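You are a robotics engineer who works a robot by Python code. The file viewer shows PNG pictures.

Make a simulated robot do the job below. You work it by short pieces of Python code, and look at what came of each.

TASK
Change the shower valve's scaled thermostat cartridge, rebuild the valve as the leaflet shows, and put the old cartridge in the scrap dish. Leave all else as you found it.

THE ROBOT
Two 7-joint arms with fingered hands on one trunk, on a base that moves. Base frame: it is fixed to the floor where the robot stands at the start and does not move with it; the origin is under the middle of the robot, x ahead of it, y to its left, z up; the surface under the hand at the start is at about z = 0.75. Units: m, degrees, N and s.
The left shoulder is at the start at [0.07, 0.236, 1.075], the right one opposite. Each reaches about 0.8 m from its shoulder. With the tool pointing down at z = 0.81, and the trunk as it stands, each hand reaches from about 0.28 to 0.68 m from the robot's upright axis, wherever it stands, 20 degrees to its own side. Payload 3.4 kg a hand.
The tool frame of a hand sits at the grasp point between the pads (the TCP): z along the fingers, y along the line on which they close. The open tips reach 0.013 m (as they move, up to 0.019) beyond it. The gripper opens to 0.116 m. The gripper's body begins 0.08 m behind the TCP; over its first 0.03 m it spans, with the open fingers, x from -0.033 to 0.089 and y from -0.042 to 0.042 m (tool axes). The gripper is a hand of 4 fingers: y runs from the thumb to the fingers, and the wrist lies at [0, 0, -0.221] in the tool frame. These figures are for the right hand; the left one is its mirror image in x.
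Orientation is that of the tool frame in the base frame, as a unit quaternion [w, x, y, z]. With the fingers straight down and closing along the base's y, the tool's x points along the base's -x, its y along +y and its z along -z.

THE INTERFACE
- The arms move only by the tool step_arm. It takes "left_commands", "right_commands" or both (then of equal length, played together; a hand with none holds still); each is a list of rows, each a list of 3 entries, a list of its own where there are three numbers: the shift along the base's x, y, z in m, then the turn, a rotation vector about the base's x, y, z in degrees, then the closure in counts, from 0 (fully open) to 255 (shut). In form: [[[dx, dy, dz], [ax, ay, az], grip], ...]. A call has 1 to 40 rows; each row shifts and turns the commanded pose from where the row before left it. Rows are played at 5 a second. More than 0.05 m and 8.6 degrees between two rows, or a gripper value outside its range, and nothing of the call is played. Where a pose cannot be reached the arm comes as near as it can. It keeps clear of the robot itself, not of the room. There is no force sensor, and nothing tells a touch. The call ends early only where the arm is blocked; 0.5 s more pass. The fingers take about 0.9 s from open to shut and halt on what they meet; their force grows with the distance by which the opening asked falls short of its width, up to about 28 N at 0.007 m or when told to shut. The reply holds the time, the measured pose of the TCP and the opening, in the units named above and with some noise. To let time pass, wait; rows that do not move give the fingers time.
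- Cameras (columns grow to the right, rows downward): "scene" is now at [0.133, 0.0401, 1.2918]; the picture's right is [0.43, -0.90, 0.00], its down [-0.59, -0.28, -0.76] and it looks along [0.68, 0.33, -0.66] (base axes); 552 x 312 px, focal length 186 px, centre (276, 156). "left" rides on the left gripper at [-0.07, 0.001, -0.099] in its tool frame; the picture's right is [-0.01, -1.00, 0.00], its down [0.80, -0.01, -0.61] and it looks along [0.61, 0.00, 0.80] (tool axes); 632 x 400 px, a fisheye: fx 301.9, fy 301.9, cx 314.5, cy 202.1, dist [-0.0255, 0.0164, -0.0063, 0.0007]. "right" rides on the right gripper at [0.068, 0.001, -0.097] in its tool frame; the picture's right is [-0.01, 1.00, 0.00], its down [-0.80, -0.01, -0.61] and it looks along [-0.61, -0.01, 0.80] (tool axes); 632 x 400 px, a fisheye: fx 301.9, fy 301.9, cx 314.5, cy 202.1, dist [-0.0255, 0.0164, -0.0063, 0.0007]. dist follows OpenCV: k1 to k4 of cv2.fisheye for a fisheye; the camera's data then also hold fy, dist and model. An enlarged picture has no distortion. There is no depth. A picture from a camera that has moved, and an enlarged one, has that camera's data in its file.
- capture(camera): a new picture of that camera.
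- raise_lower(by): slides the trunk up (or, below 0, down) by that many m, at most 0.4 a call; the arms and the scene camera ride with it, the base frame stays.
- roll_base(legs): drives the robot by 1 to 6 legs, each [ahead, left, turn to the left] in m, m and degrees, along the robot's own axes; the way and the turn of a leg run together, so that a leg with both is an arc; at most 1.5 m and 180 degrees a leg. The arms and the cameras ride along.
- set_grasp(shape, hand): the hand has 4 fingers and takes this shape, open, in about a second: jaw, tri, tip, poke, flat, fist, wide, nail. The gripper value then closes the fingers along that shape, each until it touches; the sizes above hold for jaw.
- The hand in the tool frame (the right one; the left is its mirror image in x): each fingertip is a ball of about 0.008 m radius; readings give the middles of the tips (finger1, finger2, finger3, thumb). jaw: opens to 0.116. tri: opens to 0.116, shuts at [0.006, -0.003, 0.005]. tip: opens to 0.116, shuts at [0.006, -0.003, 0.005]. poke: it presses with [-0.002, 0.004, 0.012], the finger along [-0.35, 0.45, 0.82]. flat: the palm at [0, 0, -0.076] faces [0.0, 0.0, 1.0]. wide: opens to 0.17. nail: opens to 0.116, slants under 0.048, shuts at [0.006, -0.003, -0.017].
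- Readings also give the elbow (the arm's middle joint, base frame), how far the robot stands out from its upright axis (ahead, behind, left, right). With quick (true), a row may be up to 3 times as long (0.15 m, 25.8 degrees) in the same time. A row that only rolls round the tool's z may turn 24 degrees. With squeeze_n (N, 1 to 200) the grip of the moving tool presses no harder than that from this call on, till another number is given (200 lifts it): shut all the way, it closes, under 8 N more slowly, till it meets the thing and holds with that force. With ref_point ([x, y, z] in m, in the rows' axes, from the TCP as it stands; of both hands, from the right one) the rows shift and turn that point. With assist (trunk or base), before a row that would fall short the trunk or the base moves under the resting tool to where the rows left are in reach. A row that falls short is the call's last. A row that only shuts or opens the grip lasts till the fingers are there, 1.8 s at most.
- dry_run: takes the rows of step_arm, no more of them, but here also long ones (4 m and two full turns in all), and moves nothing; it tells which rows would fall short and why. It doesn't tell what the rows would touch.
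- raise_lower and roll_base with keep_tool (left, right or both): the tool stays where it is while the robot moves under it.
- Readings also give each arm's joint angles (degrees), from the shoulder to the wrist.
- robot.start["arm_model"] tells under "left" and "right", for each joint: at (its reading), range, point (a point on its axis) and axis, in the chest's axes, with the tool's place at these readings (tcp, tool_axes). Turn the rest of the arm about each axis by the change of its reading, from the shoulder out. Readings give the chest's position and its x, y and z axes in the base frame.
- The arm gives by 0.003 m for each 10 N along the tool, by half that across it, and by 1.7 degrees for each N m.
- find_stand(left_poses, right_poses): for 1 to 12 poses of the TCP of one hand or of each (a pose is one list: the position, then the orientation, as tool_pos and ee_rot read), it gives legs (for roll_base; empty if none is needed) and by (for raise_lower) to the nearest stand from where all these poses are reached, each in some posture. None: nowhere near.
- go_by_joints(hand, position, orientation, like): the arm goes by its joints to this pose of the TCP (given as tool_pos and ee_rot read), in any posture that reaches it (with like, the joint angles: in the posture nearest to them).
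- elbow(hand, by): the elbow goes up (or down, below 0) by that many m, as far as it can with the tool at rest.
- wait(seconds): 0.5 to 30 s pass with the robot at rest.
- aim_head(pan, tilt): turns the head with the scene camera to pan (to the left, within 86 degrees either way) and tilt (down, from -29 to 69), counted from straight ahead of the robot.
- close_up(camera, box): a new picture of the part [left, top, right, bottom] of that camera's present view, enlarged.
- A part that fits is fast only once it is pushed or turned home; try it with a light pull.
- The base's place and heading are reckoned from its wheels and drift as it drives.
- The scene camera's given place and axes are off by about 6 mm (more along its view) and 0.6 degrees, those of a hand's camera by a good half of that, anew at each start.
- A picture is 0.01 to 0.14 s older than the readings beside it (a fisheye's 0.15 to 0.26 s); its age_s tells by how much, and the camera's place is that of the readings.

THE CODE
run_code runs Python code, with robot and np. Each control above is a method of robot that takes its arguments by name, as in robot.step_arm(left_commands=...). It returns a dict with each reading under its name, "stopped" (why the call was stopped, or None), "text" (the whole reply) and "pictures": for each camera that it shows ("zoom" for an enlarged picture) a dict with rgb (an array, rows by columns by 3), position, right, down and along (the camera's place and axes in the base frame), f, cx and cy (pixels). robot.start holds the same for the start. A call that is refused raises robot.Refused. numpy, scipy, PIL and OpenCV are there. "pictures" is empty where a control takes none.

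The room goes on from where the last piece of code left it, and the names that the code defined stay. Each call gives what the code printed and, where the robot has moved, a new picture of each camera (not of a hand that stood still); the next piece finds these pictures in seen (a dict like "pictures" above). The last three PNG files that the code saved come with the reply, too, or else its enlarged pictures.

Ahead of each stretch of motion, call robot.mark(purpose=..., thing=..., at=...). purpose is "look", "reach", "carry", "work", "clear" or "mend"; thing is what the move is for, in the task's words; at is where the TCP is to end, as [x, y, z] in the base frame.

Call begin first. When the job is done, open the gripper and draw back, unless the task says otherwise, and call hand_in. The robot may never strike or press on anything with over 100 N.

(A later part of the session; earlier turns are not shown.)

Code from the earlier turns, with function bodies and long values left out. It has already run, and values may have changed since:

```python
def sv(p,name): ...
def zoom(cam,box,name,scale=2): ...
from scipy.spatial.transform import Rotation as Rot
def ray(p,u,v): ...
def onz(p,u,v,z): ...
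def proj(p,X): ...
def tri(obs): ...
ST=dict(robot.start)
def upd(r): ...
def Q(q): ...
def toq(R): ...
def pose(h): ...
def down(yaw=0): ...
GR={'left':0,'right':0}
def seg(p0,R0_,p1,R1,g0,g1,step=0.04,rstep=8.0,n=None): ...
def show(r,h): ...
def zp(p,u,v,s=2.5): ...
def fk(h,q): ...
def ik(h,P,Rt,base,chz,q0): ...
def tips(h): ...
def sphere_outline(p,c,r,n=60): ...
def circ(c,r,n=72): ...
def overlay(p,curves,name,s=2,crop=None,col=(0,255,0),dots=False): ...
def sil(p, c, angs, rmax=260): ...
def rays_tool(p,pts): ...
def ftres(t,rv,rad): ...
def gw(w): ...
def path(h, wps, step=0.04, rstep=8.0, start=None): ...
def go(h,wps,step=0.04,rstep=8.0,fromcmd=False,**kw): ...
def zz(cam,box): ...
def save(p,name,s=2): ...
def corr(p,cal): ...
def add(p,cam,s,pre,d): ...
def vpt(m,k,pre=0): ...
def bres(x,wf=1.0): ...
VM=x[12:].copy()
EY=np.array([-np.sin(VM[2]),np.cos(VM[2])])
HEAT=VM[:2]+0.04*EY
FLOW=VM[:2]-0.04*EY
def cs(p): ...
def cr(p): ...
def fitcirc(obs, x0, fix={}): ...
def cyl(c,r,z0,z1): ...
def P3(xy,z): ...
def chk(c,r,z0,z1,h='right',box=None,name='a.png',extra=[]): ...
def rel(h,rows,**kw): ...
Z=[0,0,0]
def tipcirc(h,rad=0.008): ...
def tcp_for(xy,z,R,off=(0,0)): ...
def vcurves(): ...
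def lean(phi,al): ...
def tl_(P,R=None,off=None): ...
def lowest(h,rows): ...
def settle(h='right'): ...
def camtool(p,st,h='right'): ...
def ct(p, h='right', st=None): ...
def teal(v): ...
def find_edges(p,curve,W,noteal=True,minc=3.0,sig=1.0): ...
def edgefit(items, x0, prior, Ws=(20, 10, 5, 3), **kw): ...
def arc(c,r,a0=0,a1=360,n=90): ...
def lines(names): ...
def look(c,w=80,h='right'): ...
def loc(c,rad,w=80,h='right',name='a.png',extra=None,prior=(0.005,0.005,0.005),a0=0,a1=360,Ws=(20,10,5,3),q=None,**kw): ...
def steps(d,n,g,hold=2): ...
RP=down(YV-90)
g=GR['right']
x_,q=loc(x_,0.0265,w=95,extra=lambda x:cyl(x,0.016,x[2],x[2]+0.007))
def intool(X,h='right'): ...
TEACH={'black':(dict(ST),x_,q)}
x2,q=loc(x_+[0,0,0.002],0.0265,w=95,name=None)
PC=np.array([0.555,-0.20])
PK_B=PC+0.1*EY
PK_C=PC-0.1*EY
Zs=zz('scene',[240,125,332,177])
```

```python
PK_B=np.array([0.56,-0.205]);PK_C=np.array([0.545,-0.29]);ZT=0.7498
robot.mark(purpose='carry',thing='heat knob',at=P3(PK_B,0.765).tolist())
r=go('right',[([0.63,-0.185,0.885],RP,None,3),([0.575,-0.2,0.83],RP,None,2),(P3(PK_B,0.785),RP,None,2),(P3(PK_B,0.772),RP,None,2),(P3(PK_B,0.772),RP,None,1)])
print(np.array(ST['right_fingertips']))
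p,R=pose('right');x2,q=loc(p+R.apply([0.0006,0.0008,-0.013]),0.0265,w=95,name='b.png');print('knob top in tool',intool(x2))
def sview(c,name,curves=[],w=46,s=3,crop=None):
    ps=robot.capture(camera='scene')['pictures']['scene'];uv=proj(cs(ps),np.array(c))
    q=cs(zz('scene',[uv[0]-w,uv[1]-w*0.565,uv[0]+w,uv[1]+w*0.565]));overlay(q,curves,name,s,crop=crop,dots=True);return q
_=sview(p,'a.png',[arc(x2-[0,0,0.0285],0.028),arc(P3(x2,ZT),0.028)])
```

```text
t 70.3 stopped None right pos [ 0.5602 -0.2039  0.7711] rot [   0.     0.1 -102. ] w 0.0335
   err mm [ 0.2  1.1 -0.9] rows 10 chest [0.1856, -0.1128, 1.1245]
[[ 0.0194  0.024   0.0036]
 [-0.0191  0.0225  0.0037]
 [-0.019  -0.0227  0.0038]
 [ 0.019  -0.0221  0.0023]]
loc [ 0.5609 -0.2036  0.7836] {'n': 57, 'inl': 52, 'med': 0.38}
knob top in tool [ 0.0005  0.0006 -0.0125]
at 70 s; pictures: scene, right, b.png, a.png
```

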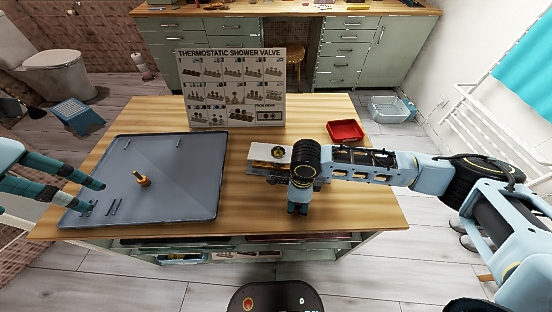

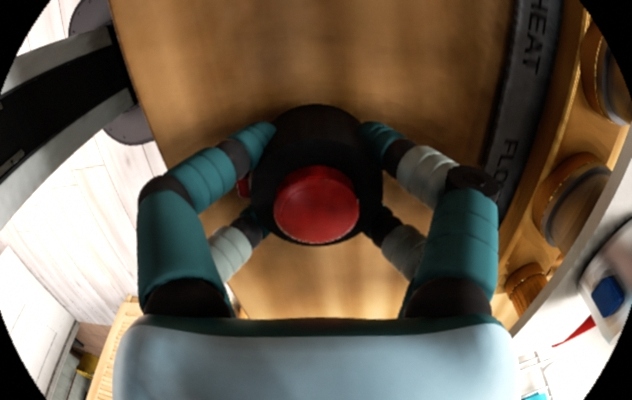

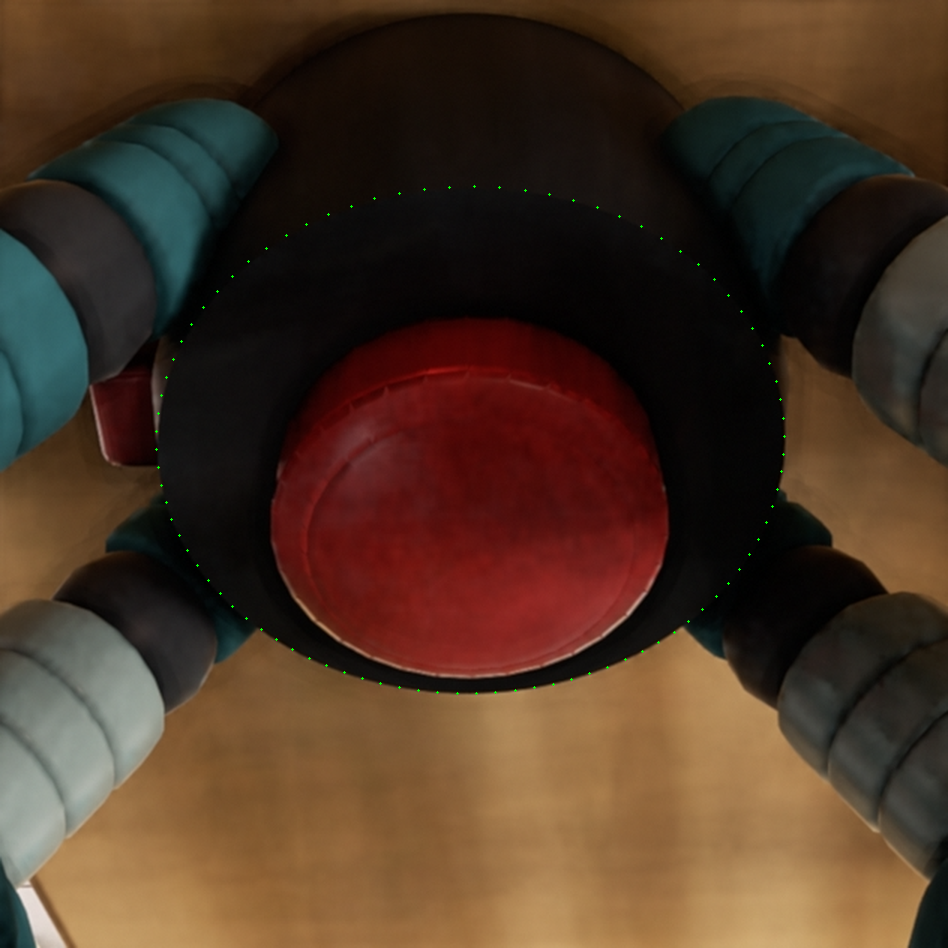

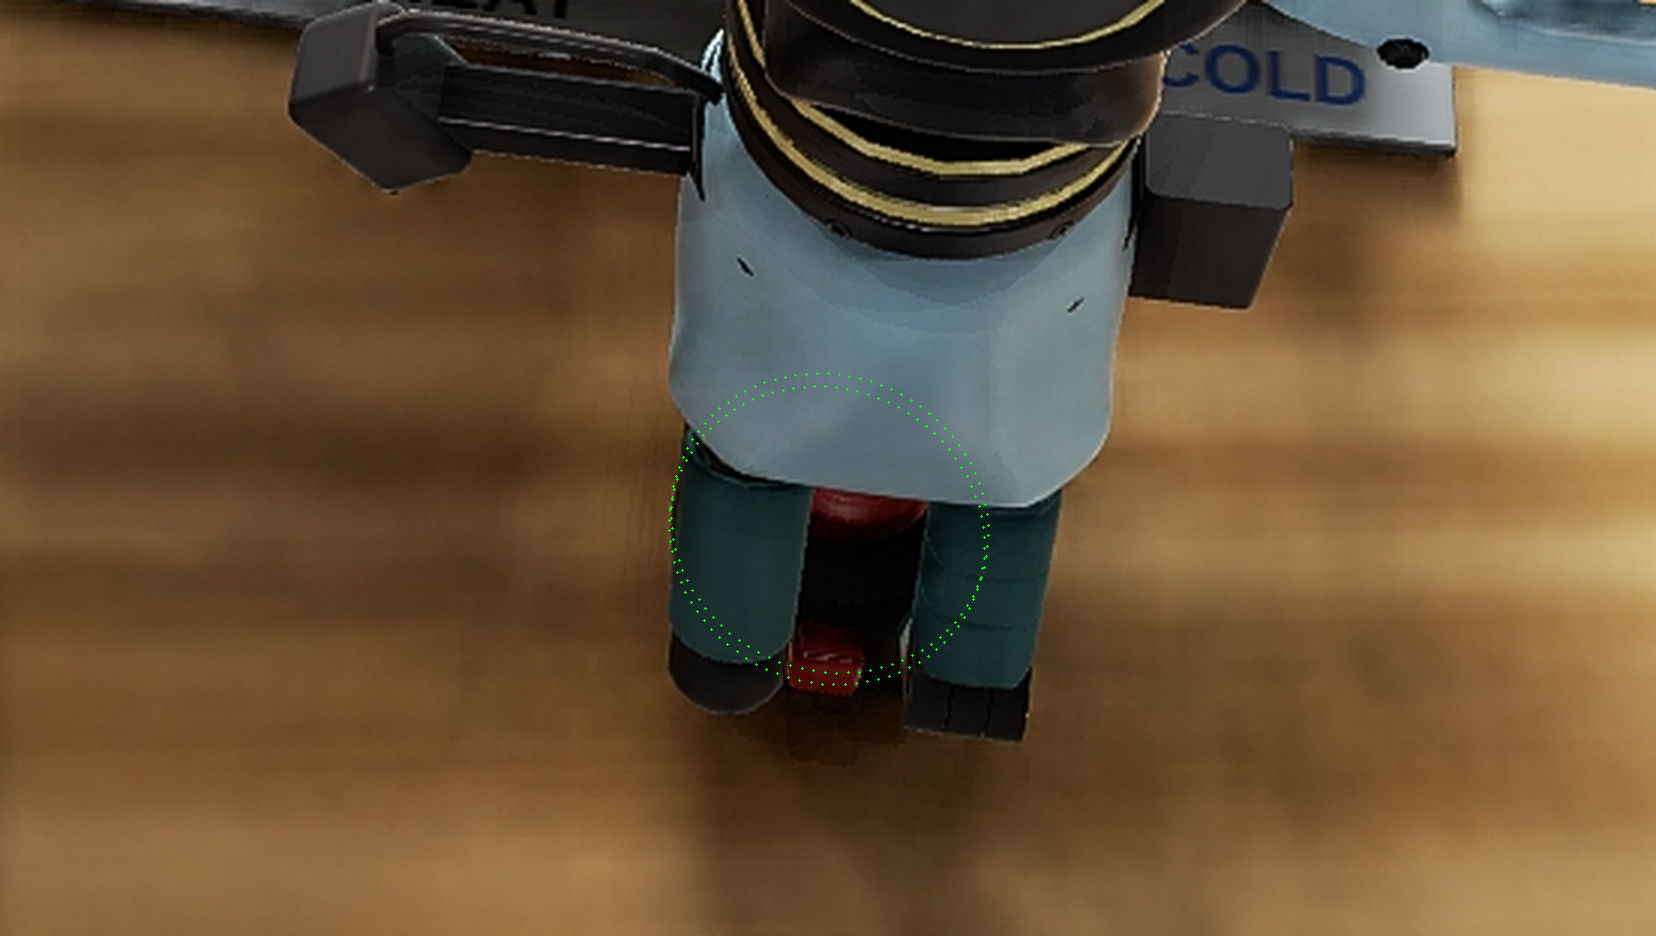

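```python
for rr in (0.028,0.0275):
    print(edgefit([(q,lambda x:[arc([x2[0],x2[1],x2[2]-x[0]],rr,45,110,30)])],[0.028],[0.005]))
r=rel('right',steps([0,0,-0.0062],3,255,1))
print(np.array(ST['right_fingertips']))
x3,q=loc(x2-[0,0,0.005],0.0265,w=95,name=None);print('knob top in tool',intool(x3))
```

```text
(array([0.0339]), {'n': 29, 'inl': 28, 'med': 0.3})
(array([0.0355]), {'n': 30, 'inl': 28, 'med': 0.41})
t 71.8 stopped None right pos [ 0.5599 -0.2048  0.7707] rot [   0.1    0.  -102.1] w 0.0339
[[ 0.0191  0.0227  0.0037]
 [-0.0191  0.0225  0.0037]
 [-0.019  -0.0227  0.0038]
 [ 0.019  -0.0221  0.0023]]
loc [ 0.561  -0.2023  0.7839] {'n': 21, 'inl': 13, 'med': 0.74}
knob top in tool [ 0.0027  0.0005 -0.0132]
at 72 s; pictures: scene, 175_zoom.png
```

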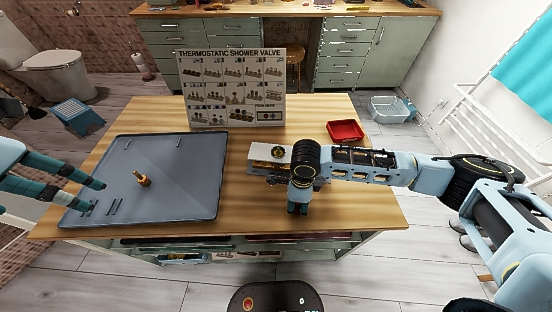

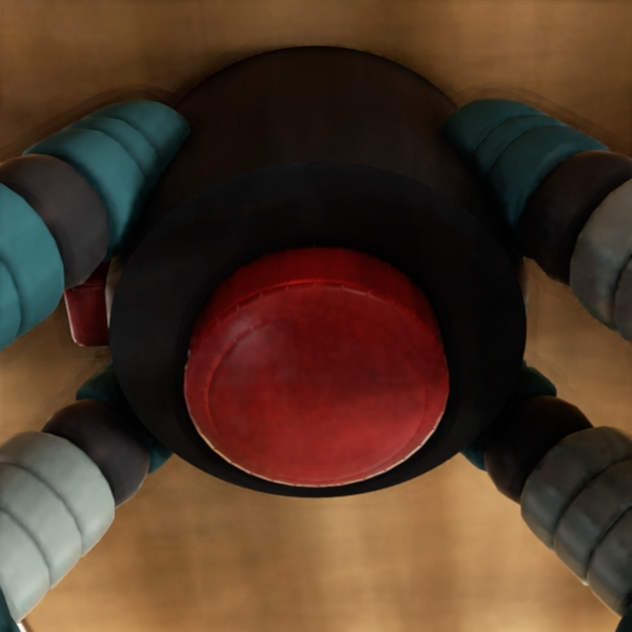

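```python
robot.mark(purpose='clear',thing='heat knob',at=P3(PK_B,0.82).tolist())
g=gw(0.06)
r=rel('right',[[[0,0,0.0052],Z,255],[Z,Z,255],[Z,Z,g]]);print(np.array(ST['right_fingertips']))
if min(abs(np.array(ST['right_fingertips'])[:,1]))>0.034:
    robot.mark(purpose='reach',thing='flow knob',at=P3(FLOW,0.85).tolist())
    r=go('right',[(P3(PK_B,0.825),RP,None,2),([0.60,-0.215,0.885],RP,None,2),([0.675,-0.233,0.897],RP,None,2),(P3(FLOW,0.893),RP,gw(0.058),2),(P3(FLOW,0.882),RP,None,1),(P3(FLOW,0.882),RP,None,2)])
    x_,q=loc(P3(FLOW,0.858),0.0265,w=95,extra=lambda x:cyl(x,0.016,x[2],x[2]+0.007));print(tips('right').mean(0)-x_)
    Z6=q
```

```text
t 73.4 stopped None right pos [ 0.5606 -0.2046  0.7696] rot [   0.1    0.1 -101.9] w 0.0601
[[ 0.0188  0.0392  0.0045]
 [-0.0188  0.0391  0.0035]
 [-0.0188 -0.0387  0.0036]
 [ 0.0194 -0.0376  0.0044]]
t 75.8 stopped None right pos [ 0.7018 -0.2385  0.8829] rot [  -0.4   -0.4 -102.5] w 0.0577
   err mm [-1.3  0.2  0.9] rows 11 chest [0.1859, -0.1106, 1.1222]
loc [ 0.7015 -0.238   0.8583] {'n': 83, 'inl': 83, 'med': 0.1}
[ 0.     -0.0007  0.0194]
at 76 s; pictures: scene, right, a.png
```

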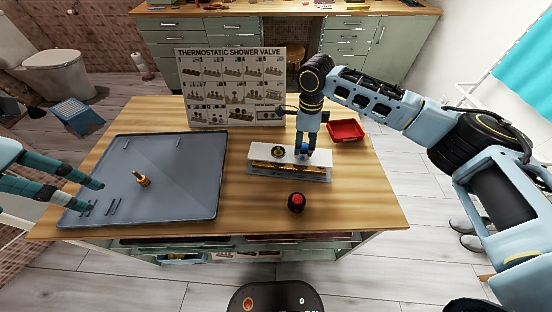

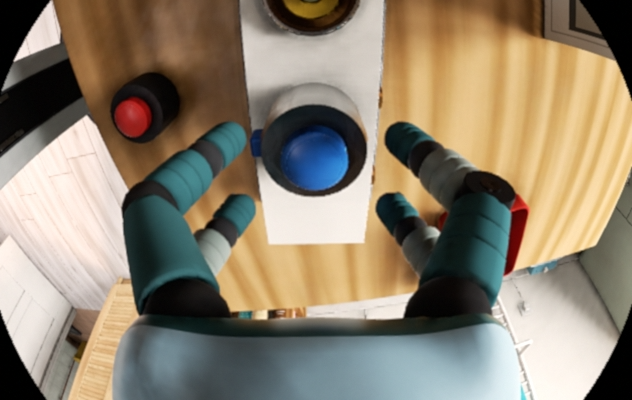

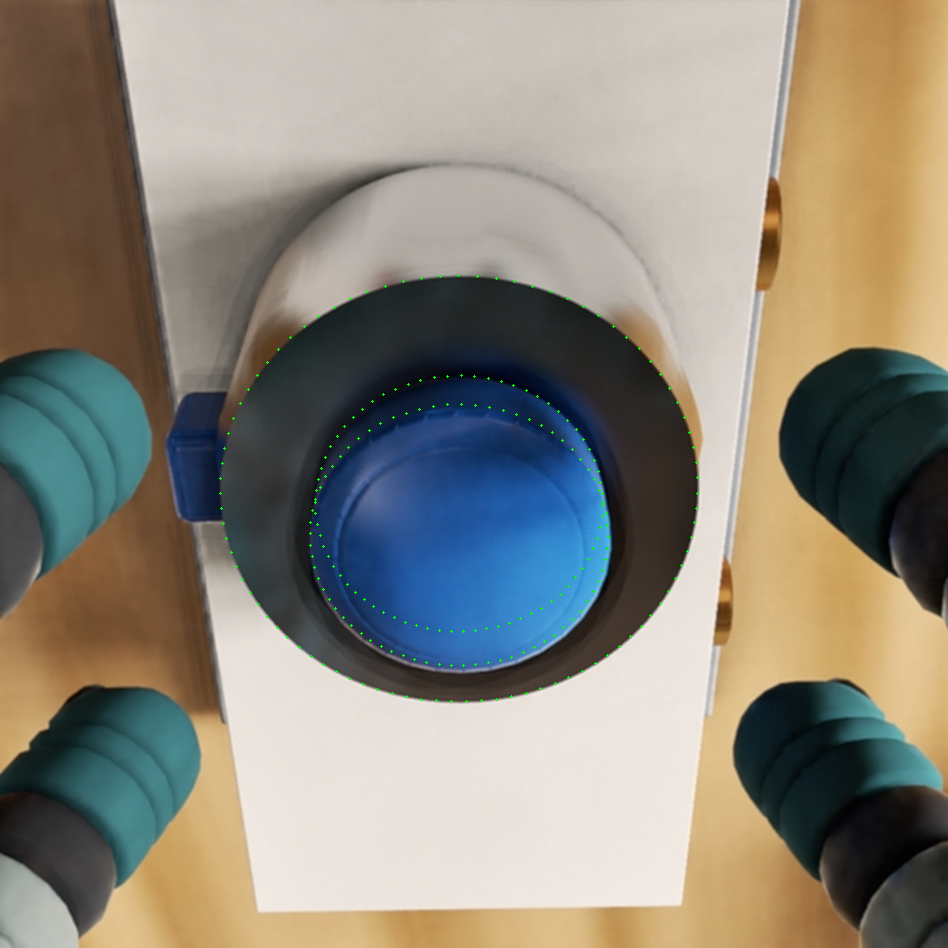

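```python
g=GR['right']
r=rel('right',steps([0.0003,0.0007,-0.027],2,g,0)+steps([0,0,-0.008],2,g,1)+[[Z,Z,255],[Z,Z,255]],squeeze_n=16)
print(np.array(ST['right_fingertips']));tipcirc('right')
x_,q=loc(x_,0.0265,w=95,name=None);print('knob top in tool',intool(x_));TEACH['chrome']=(dict(ST),x_,q)
robot.mark(purpose='work',thing='flow knob',at=P3(FLOW,0.895).tolist())
r=rel('right',steps([-0.0005,0,0.007],3,255,1))
print(np.array(ST['right_fingertips']))
x2,q=loc(x_+[0,0,0.004],0.0265,w=95);print('knob top in tool',intool(x2))
```

```text
t 78.7 stopped None right pos [ 0.7028 -0.2386  0.8474] rot [  -0.3   -0.4 -102.5] w 0.0395
[[ 0.019   0.0261  0.0041]
 [-0.0193  0.0261  0.004 ]
 [-0.0189 -0.0268  0.0044]
 [ 0.0188 -0.0269  0.0034]]
tips centre [ 0.7025 -0.2386] r 0.0246 res [-0.   0.  -0.1  0.1] z [0.8432 0.8436 0.8431 0.8438]
loc [ 0.7023 -0.2381  0.8596] {'n': 67, 'inl': 67, 'med': 0.31}
knob top in tool [ 0.0003 -0.0005 -0.0122]
t 79.9 stopped None right pos [ 0.7021 -0.2397  0.8546] rot [  -0.3   -0.4 -102.5] w 0.0364
[[ 0.0182  0.0254  0.0045]
 [-0.0191  0.0232  0.0041]
 [-0.0191 -0.025   0.0041]
 [ 0.0184 -0.0254  0.0036]]
loc [ 0.7022 -0.2371  0.8686] {'n': 50, 'inl': 39, 'med': 0.47}
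knob top in tool [ 0.0024 -0.0004 -0.0141]
at 80 s; pictures: scene, right, a.png
```

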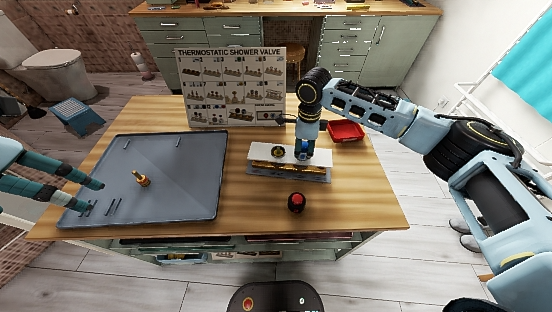

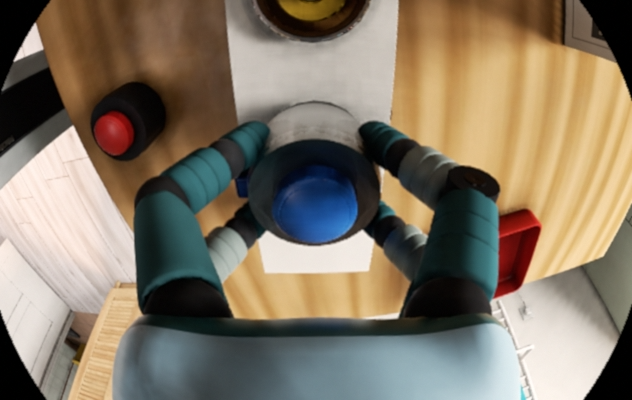

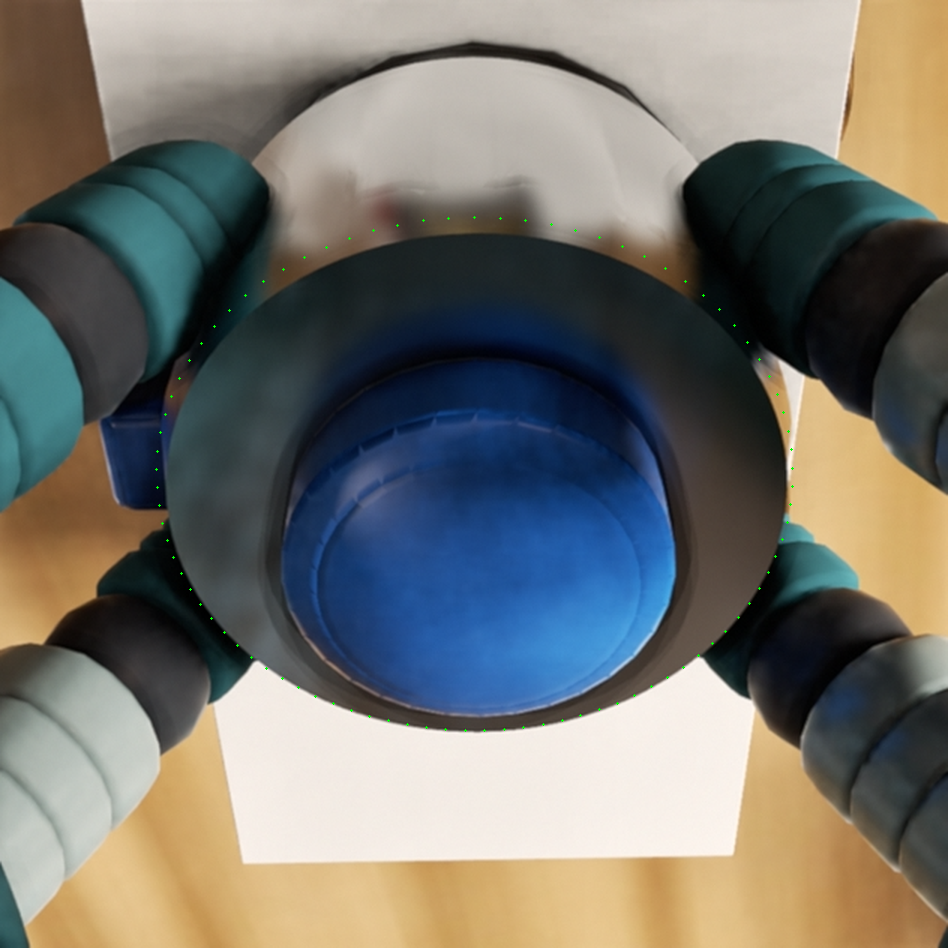

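```python
robot.mark(purpose='carry',thing='flow knob',at=P3(PK_C,0.771).tolist())
p,R=pose('right')
r=go('right',[(p+[0,0,0.022],RP,None,3),(p+[0,0,0.042],RP,None,1),([0.62,-0.268,0.885],RP,None,3),([0.56,-0.287,0.835],RP,None,2),(P3(PK_C,0.79),RP,None,2),(P3(PK_C,0.7755),RP,None,2),(P3(PK_C,0.7755),RP,None,1)],squeeze_n=12)
print(np.array(ST['right_fingertips']))
def fromtool(v,h='right'):
    p,R=pose(h);return p+R.apply(v)
x2,q=loc(fromtool([0.0003,-0.0005,-0.0122]),0.0265,w=95,Ws=(8,5,3),noteal=False);print('knob top in tool',intool(x2))
```

```text
t 83.0 stopped None right pos [ 0.5462 -0.2891  0.7757] rot [   0.     0.3 -102.2] w 0.0346
   err mm [1.2 0.9 0.2] rows 14 chest [0.1866, -0.1122, 1.127]
[[ 0.0188  0.0242  0.0035]
 [-0.0184  0.0224  0.0046]
 [-0.0188 -0.0228  0.004 ]
 [ 0.0193 -0.0237  0.0043]]
loc [ 0.5463 -0.2889  0.7877] {'n': 88, 'inl': 61, 'med': 0.63}
knob top in tool [ 0.0003  0.     -0.012 ]
at 83 s; pictures: scene, right, a.png
```

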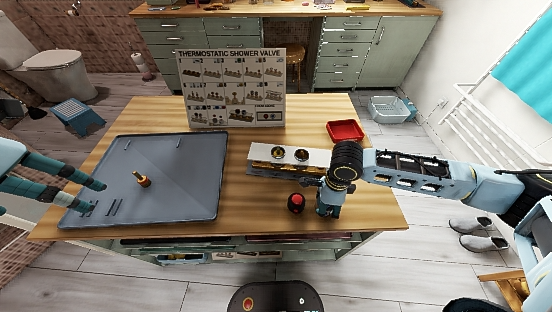

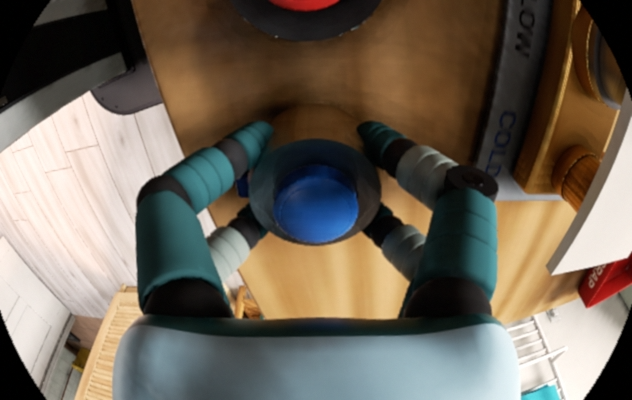

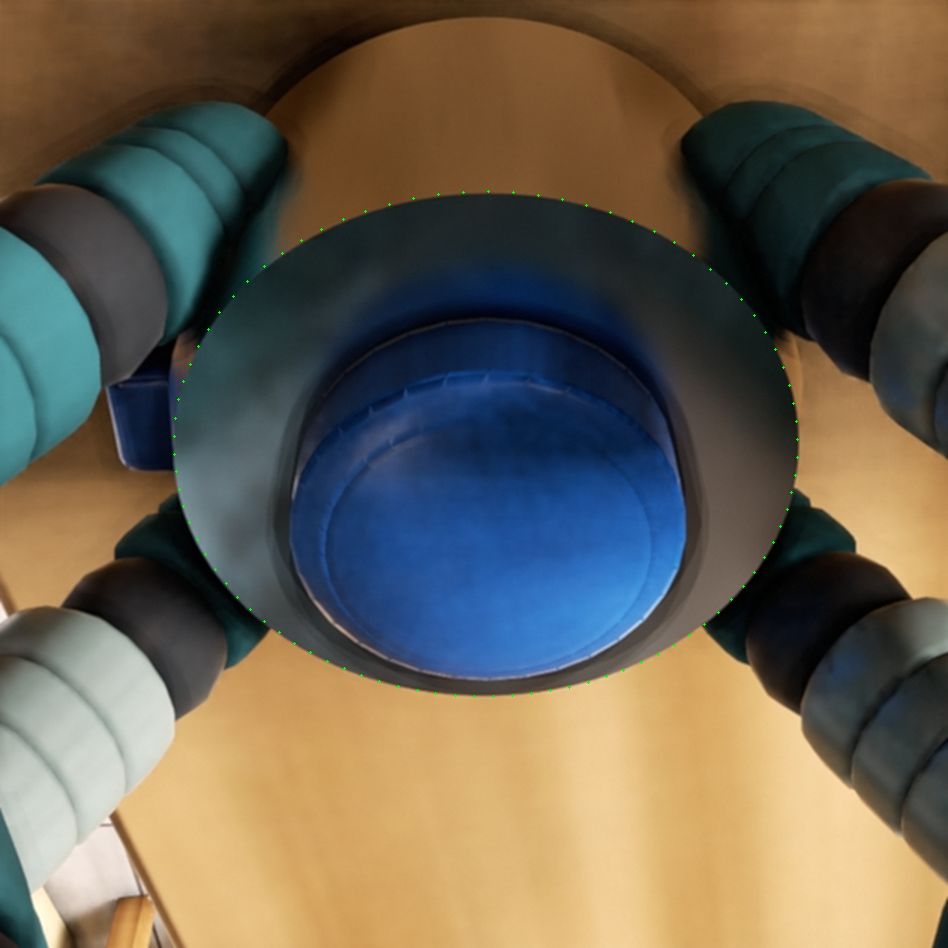

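```python
Z7s=sview(P3(VM[:2],0.81),'c.png',[],w=46)
r=rel('right',steps([0,0,-0.0048],2,255,1)+[[Z,Z,gw(0.06)]]);print(np.array(ST['right_fingertips']))
CEN=VM[:2].copy()
if min(abs(np.array(ST['right_fingertips'])[:,1]))>0.034:
    robot.mark(purpose='reach',thing='cover plate',at=P3(CEN,0.82).tolist())
    r=go('right',[(P3(PK_C,0.825),RP,None,2),([0.59,-0.265,0.88],RP,gw(0.075),2),([0.675,-0.22,0.89],RP,gw(0.094),3),(P3(CEN,0.875),RP,None,2),(P3(CEN,0.86),RP,None,1),(P3(CEN,0.86),RP,None,2)])
    Z7=look(P3(CEN,0.83),150);overlay(Z7,vcurves()[:7],'a.png',2,dots=True)
    Z7k=sview([0.553,-0.247,0.78],'b.png',[],w=40)
```

```text
t 84.8 stopped None right pos [ 0.545  -0.2892  0.7697] rot [   0.     0.3 -102.2] w 0.061
[[ 0.0187  0.0382  0.0045]
 [-0.0188  0.0385  0.0046]
 [-0.019  -0.0392  0.0054]
 [ 0.0183 -0.0383  0.0052]]
t 87.4 stopped None right pos [ 0.7113 -0.2     0.859 ] rot [   0.     0.1 -102.2] w 0.0955
   err mm [-0.2 -0.4 -1. ] rows 12 chest [0.1869, -0.111, 1.1264]
at 87 s; pictures: scene, right, c.png, a.png, b.png
```

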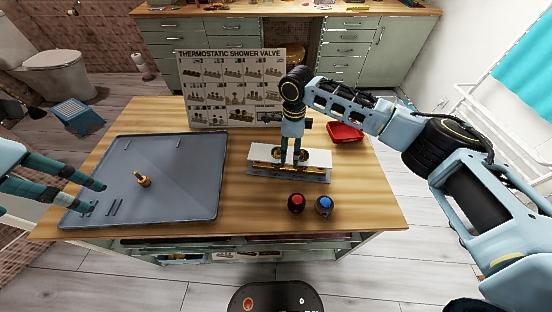

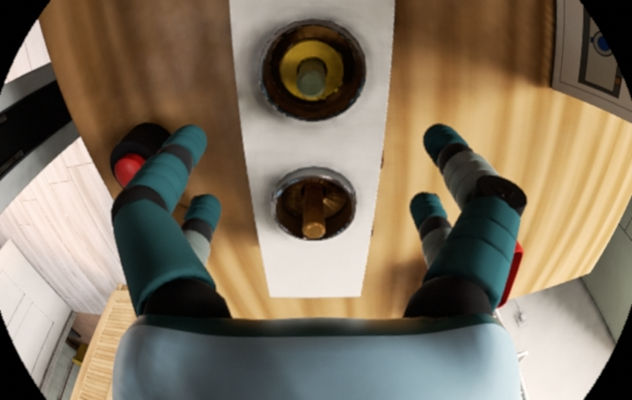

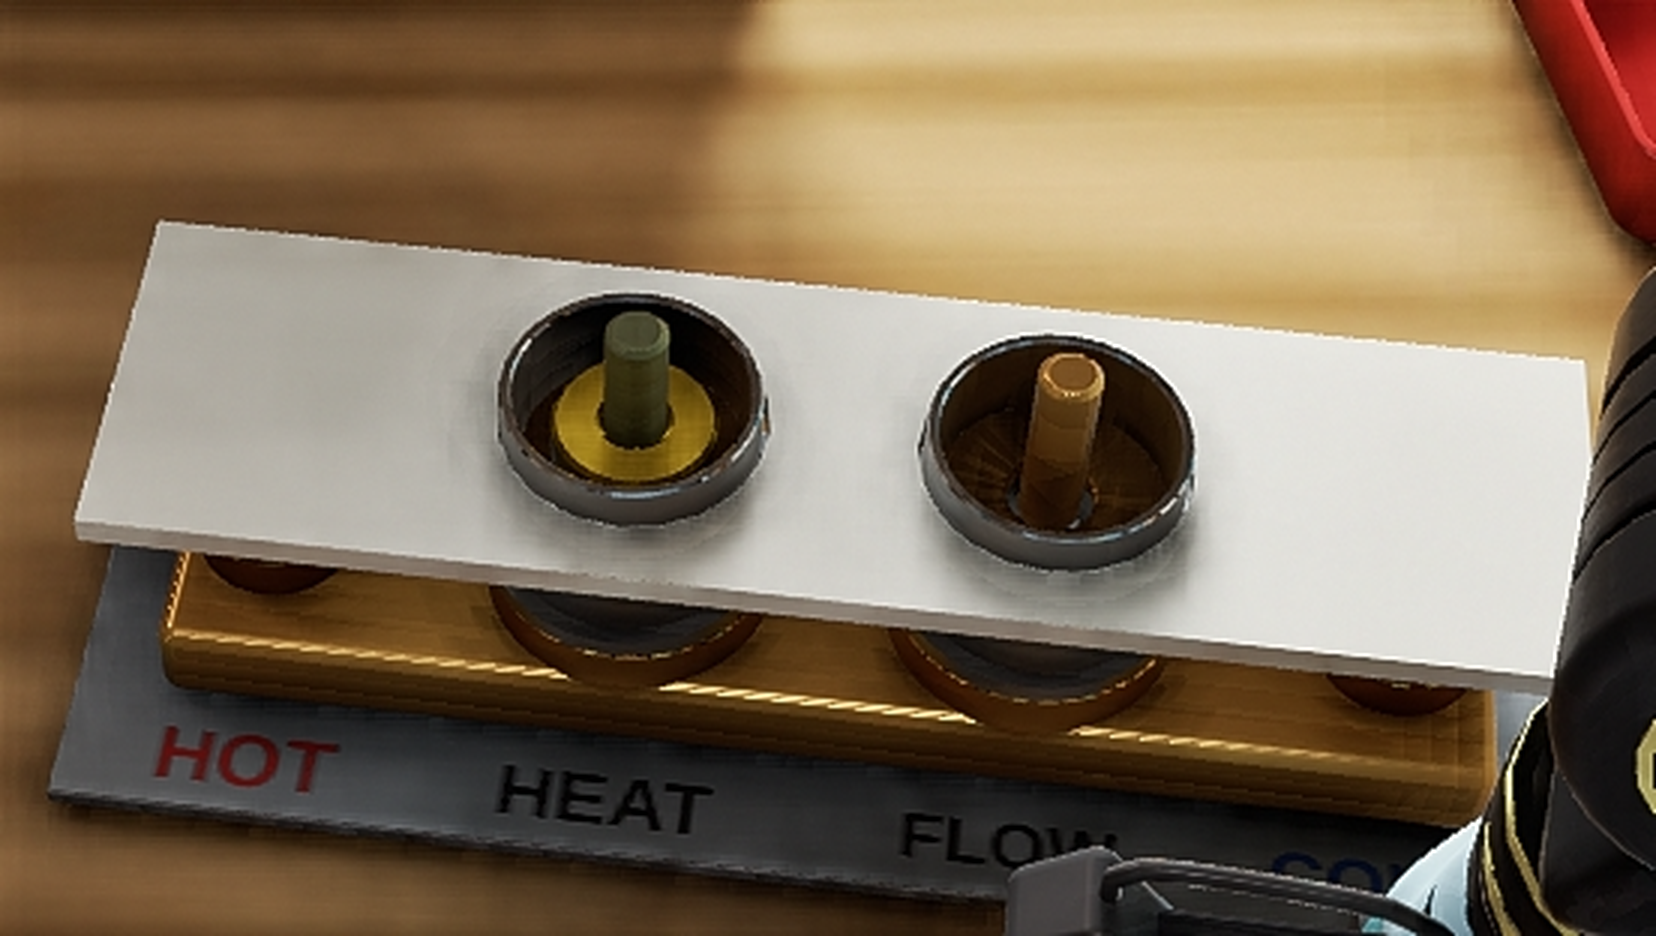

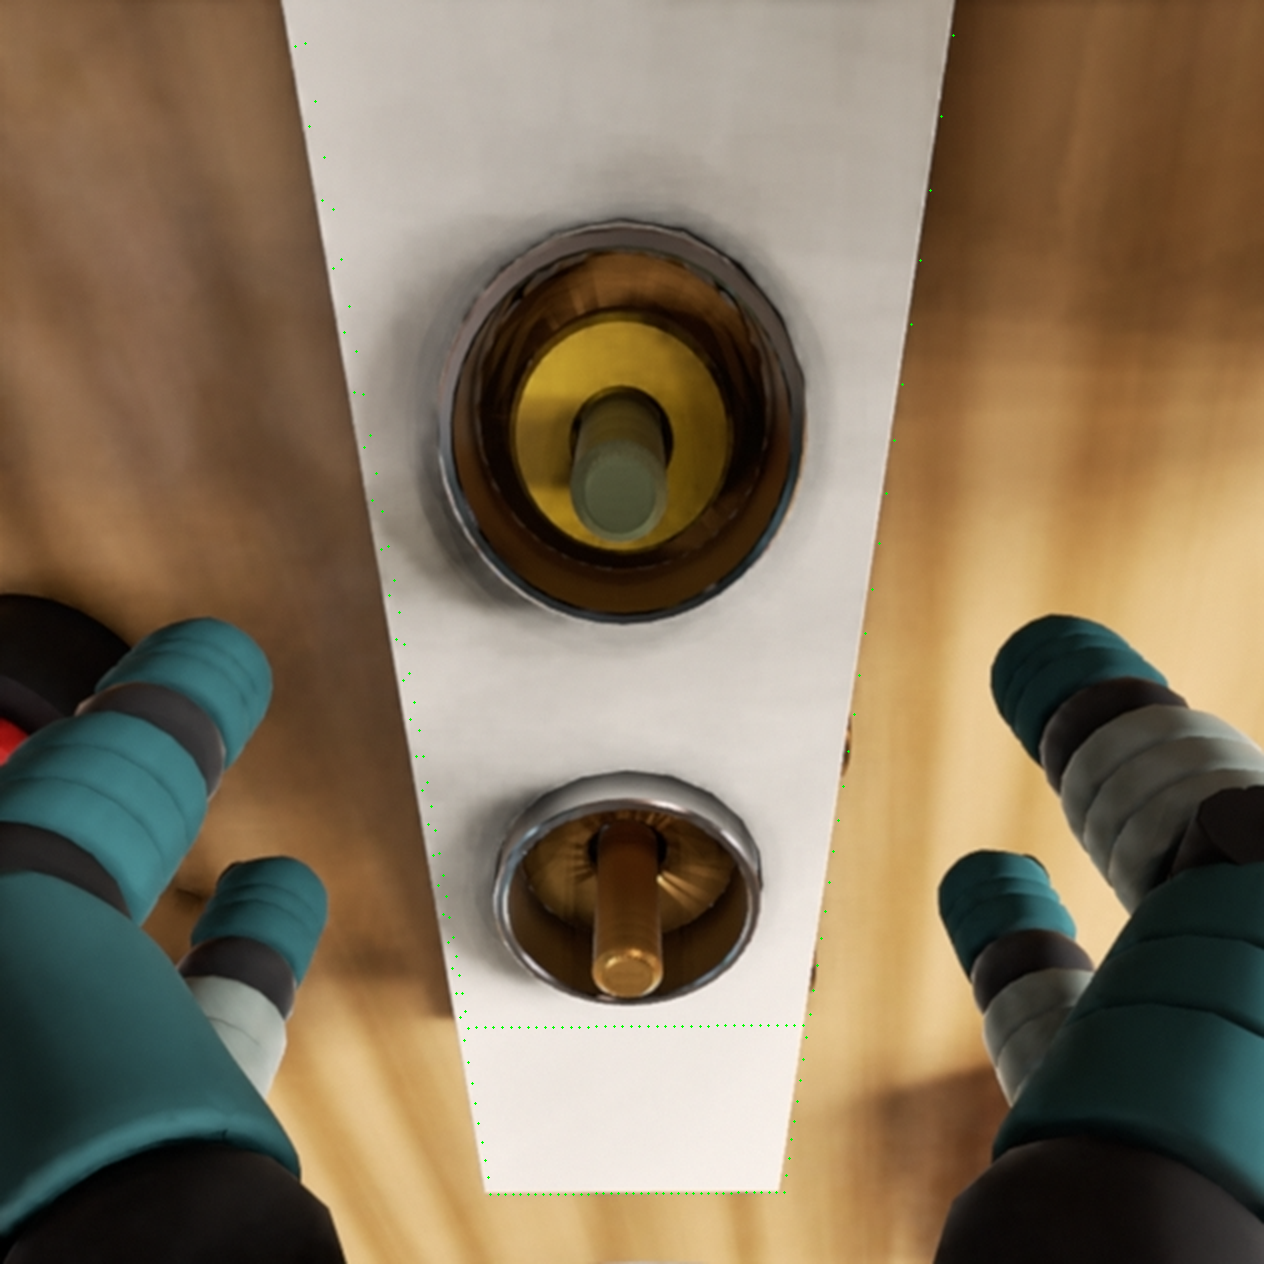

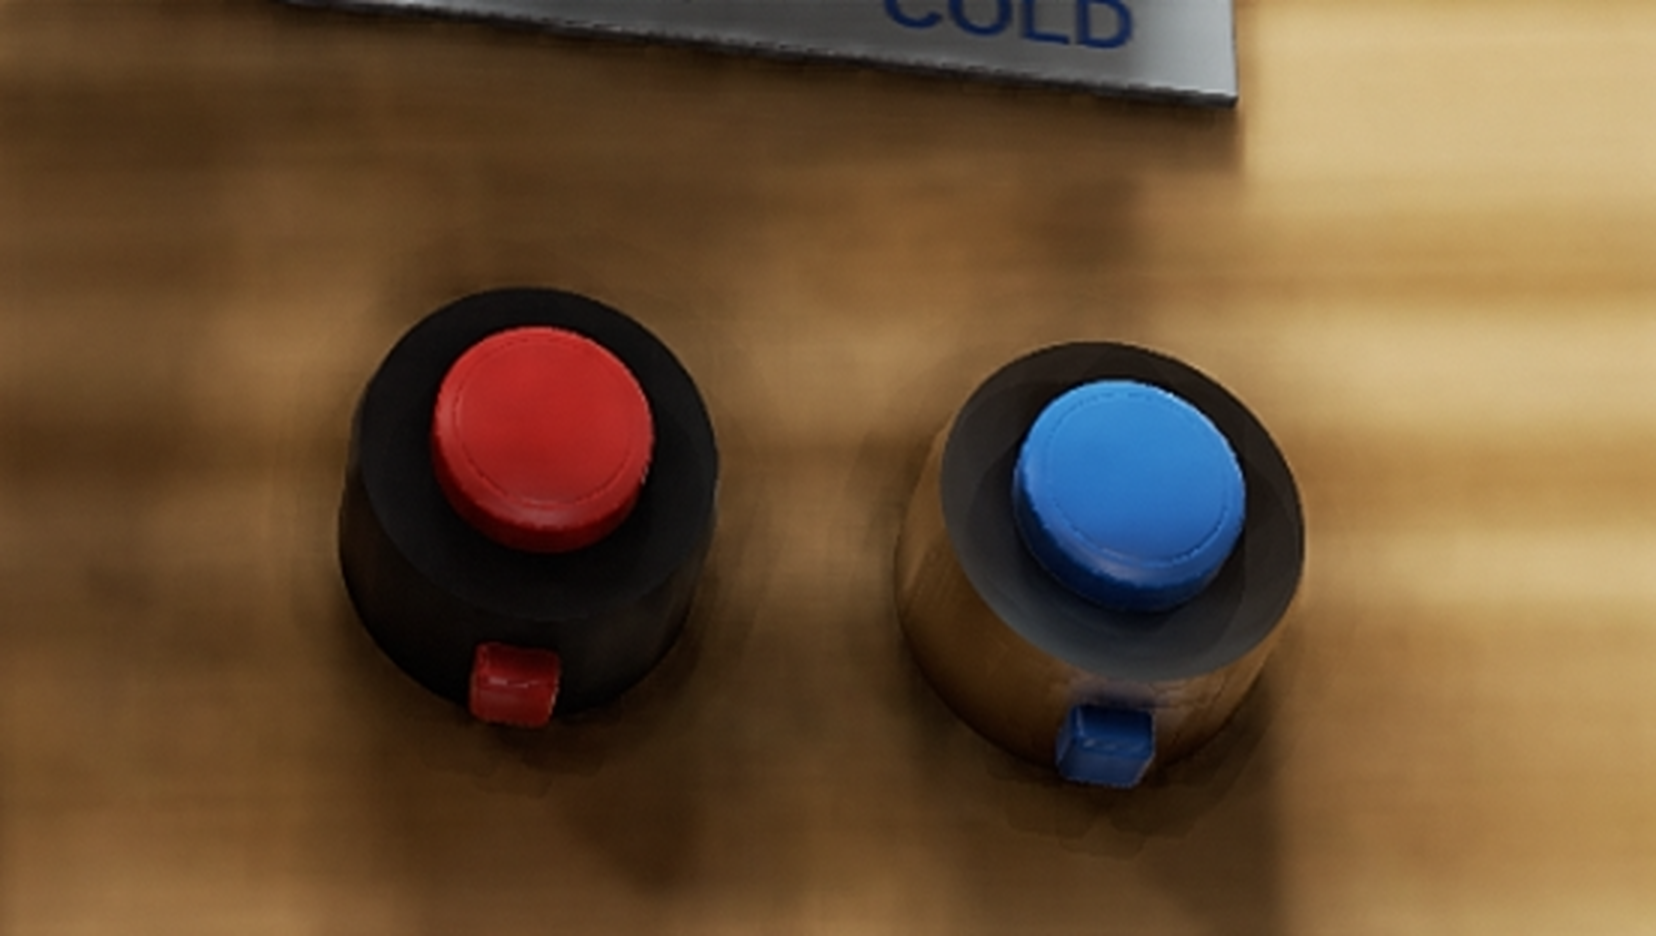

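```python
def shifted(p,d,rv=None):
    q=dict(p);q['position']=np.array(p['position'])-np.array(d);return q
# hand offset from the plate's edges
x_,inf=edgefit([(Z7,lambda x:[c+x for c in lines([('plfr','plbr'),('plbr','plbl'),('plfl','plfr')])])],[0,0,0],[0.003]*3,Ws=(10,5,3));print(x_,inf)
OFF7=x_;H7=shifted(Z7,x_)
print('stem flow',*fitcirc([(H7,2,[(592,968),(662,968),(627,998),(627,945)]),(Z7s,3,[(1038,378),(1105,380),(1072,352),(1071,401)])],[0.7,-0.24,0.85,0.006]))
print('stem heat',*fitcirc([(H7,2,[(571,490),(666,490),(619,540)]),(Z7s,3,[(605,335),(670,336),(638,311),(637,360)])],[0.72,-0.16,0.85,0.006]))
print('sleeve heat',*fitcirc([(H7,2,[(441,440),(804,430),(625,625),(620,245)]),(Z7s,3,[(498,392),(766,400),(634,293),(630,496)])],[0.72,-0.16,0.83,0.024]))
print('sleeve flow',*fitcirc([(H7,2,[(493,905),(761,895),(627,1005),(627,797)]),(Z7s,3,[(924,432),(1196,447),(1052,335),(1060,541)])],[0.70,-0.24,0.83,0.024]))
print('ring',*fitcirc([(H7,2,[(514,435),(726,435),(620,319),(620,550)]),(Z7s,3,[(554,420),(715,424),(634,481)])],[0.72,-0.16,0.82,0.014]))
for n,P in (('black',PK_B),('chrome',PK_C)):
    print(n,edgefit([(Z7k,lambda x:[arc([x[0],x[1],0.7838],0.0265)])],P,[0.005]*2,Ws=(15,8,4,3),noteal=False))
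```

```text
[-0.0007  0.0017  0.0004] {'n': 148, 'inl': 129, 'med': 0.34}
stem flow [ 0.7027 -0.2388  0.847   0.006 ] [-0.09  0.09  0.19  0.03  0.18  0.01 -0.27 -0.14]
stem heat [ 0.7194 -0.1612  0.8465  0.006 ] [-0.37 -0.08  0.74  0.32 -0.41 -0.21  0.01]
sleeve heat [ 0.7197 -0.1611  0.8297  0.0245] [-0.47  0.08  0.28 -1.8   1.8  -0.33  0.09  0.36]
sleeve flow [ 0.7026 -0.2387  0.8299  0.0248] [-0.21  0.16  0.06 -0.42  0.68  0.17 -0.36 -0.07]
ring [ 0.7193 -0.1612  0.8225  0.0152] [-0.46 -0.01 -0.72  0.56  0.84 -0.48  0.27]
black (array([ 0.553 , -0.2022]), {'n': 32, 'inl': 19, 'med': 0.73})
chrome (array([ 0.5441, -0.2881]), {'n': 87, 'inl': 87, 'med': 0.11})
at 87 s; pictures: none, as the robot has not moved
```

```python
x_,inf=edgefit([(Z7k,lambda x:[arc([x[0],x[1],0.7908],0.016,-80,80)])],[0.56,-0.2035],[0.005]*2,Ws=(10,6,4,3),noteal=False);print(x_,inf);KB=x_;KC=np.array([0.5441,-0.2881])
p,R=pose('right');tg=P3(CEN+OFF7[:2],0.8215);d=tg-p;print(d);g=GR['right']
r=rel('right',steps([d[0],d[1],d[2]+0.009],2,g,0)+steps([0,0,-0.009],2,g,1)+[[Z,Z,255],[Z,Z,255]],squeeze_n=16)
print(np.array(ST['right_fingertips']));print(tips('right'))
def platecurves(x,holes=False):
    # x: centre x,y,z(top), yaw, tilt about its long axis, tilt about its short axis
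    R=Rot.from_euler('z',x[3])*Rot.from_rotvec([x[5],x[4],0]);W,L=0.0379,0.1401
    cs_=[np.linspace([-W,-L,0],[-W,L,0],80)[2:-2],np.linspace([W,-L,0],[W,L,0],80)[2:-2],np.linspace([-W,-L,0],[W,-L,0],30)[2:-2]]
    return [R.apply(c)+x[:3] for c in cs_]
Z8=look(P3(CEN,0.822),150)
xp,inf=edgefit([(Z8,platecurves)],[*CEN,0.8216,VM[2],0,0],[0.003,0.003,0.003,0.02,0.003,0.02],Ws=(12,6,3,3));print(xp,np.degrees(xp[3:]),inf,'in tool',intool(xp[:3]))
overlay(Z8,platecurves(xp),'a.png',2,dots=True);TEACH['plate']=(dict(ST),xp,Z8)
```

```text
[ 0.5605 -0.2042] {'n': 90, 'inl': 90, 'med': 0.07}
[-0.0005  0.0022 -0.0375]
t 90.4 stopped None right pos [ 0.7111 -0.1965  0.8224] rot [   0.     0.3 -102.2] w 0.0698
[[ 0.0193  0.0426  0.0045]
 [-0.0199  0.0422  0.0052]
 [-0.0188 -0.0433  0.0049]
 [ 0.0187 -0.0431  0.0051]]
[[ 0.7568 -0.1866  0.8178]
 [ 0.7481 -0.2248  0.817 ]
 [ 0.6648 -0.2057  0.8176]
 [ 0.6729 -0.1691  0.8175]]
[ 0.7104 -0.1994  0.8245 -0.2155  0.      0.006 ] [-12.3494   0.0007   0.3428] {'n': 89, 'inl': 88, 'med': 0.07} in tool [-0.003  -0.0001 -0.0021]
at 90 s; pictures: scene, right, a.png
```

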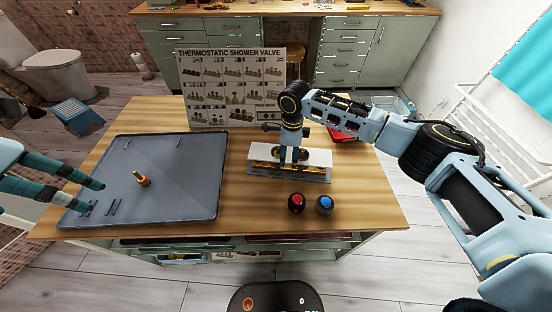

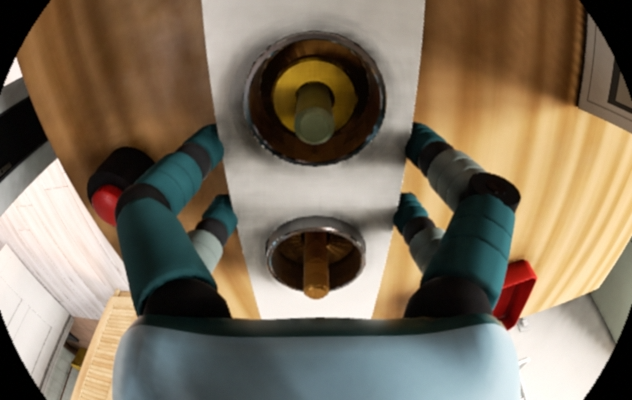

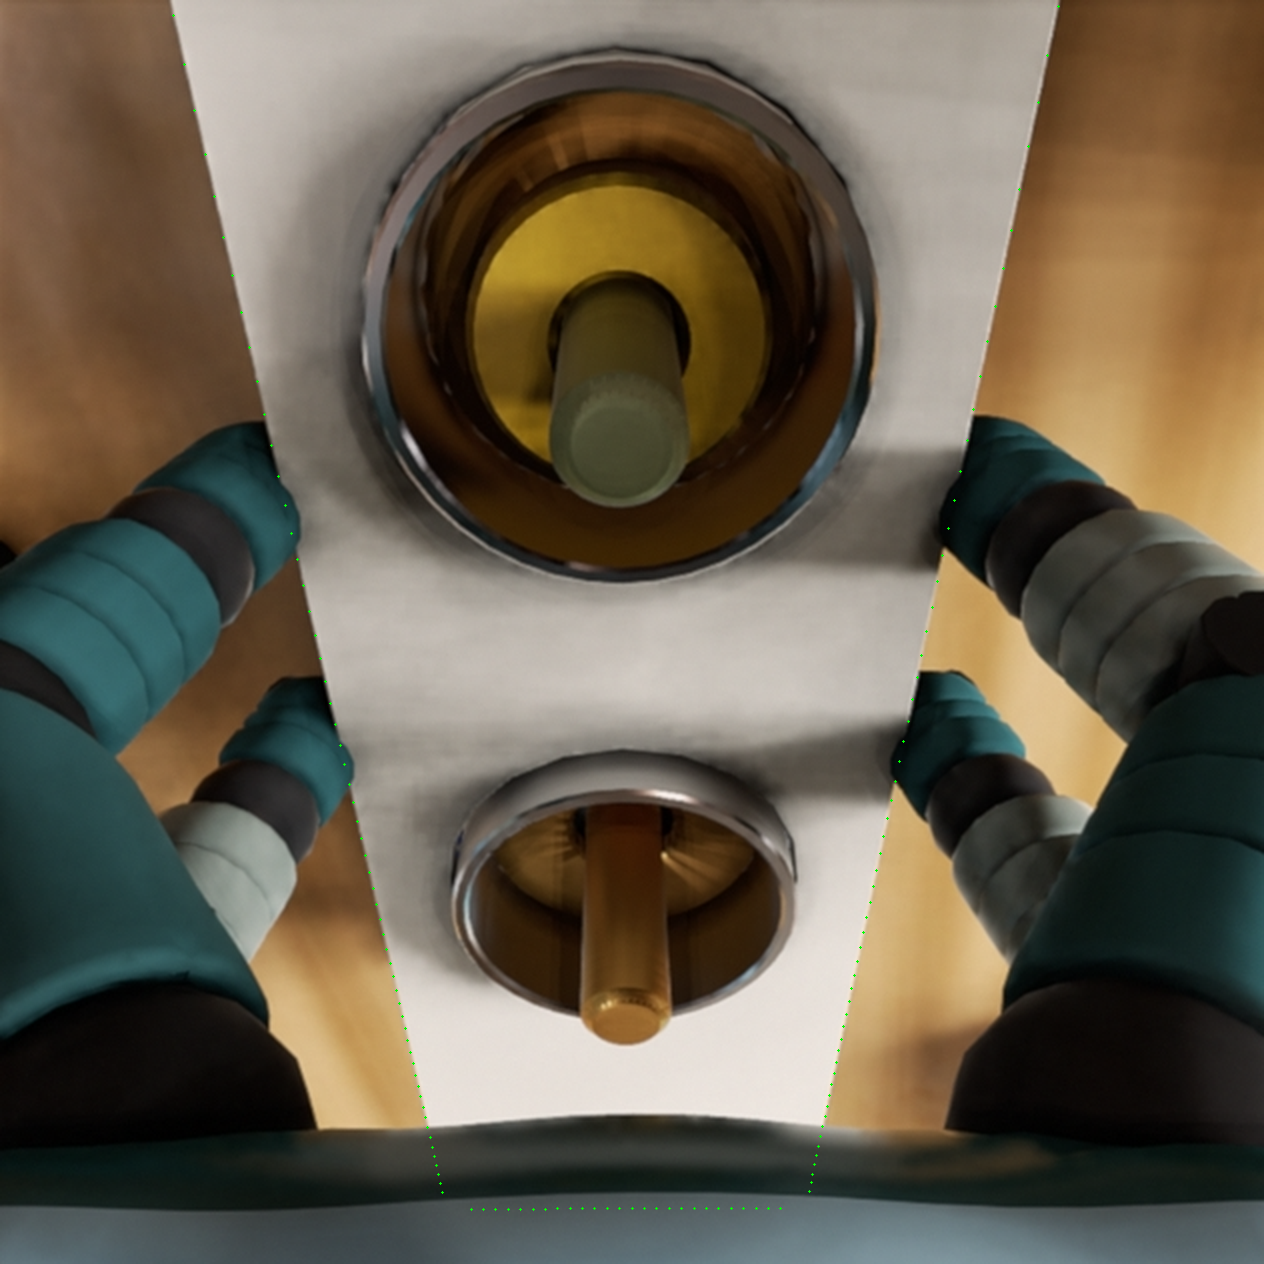

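```python
robot.mark(purpose='work',thing='cover plate',at=P3(CEN,0.875).tolist())
r=rel('right',steps([-0.0005,0,0.010],5,255,1))
print(np.array(ST['right_fingertips']))
Z8b=look(fromtool([0,0,0]),150)
xp2,inf=edgefit([(Z8b,lambda x:platecurves(x)[:2])],[*fromtool([-0.003,0,-0.002]),VM[2],0,0],[0.003,0.003,0.003,0.02,0.003,0.02],Ws=(20,10,5,3));print(xp2,np.degrees(xp2[3:]),inf,'in tool',intool(xp2[:3]))
_=sview(P3(CEN,0.81),'a.png',vcurves()[:7])
```

```text
t 92.1 stopped None right pos [ 0.7107 -0.1966  0.8329] rot [   0.     0.1 -102.2] w 0.0659
[[ 0.0191  0.0403  0.0053]
 [-0.0193  0.0409  0.0052]
 [-0.019  -0.0408  0.0055]
 [ 0.0191 -0.0405  0.0039]]
[ 0.7101 -0.1995  0.8362 -0.2138  0.      0.0108] [-12.2517   0.       0.6173] {'n': 81, 'inl': 80, 'med': 0.09} in tool [-0.003  -0.     -0.0033]
at 92 s; pictures: scene, right, a.png
```

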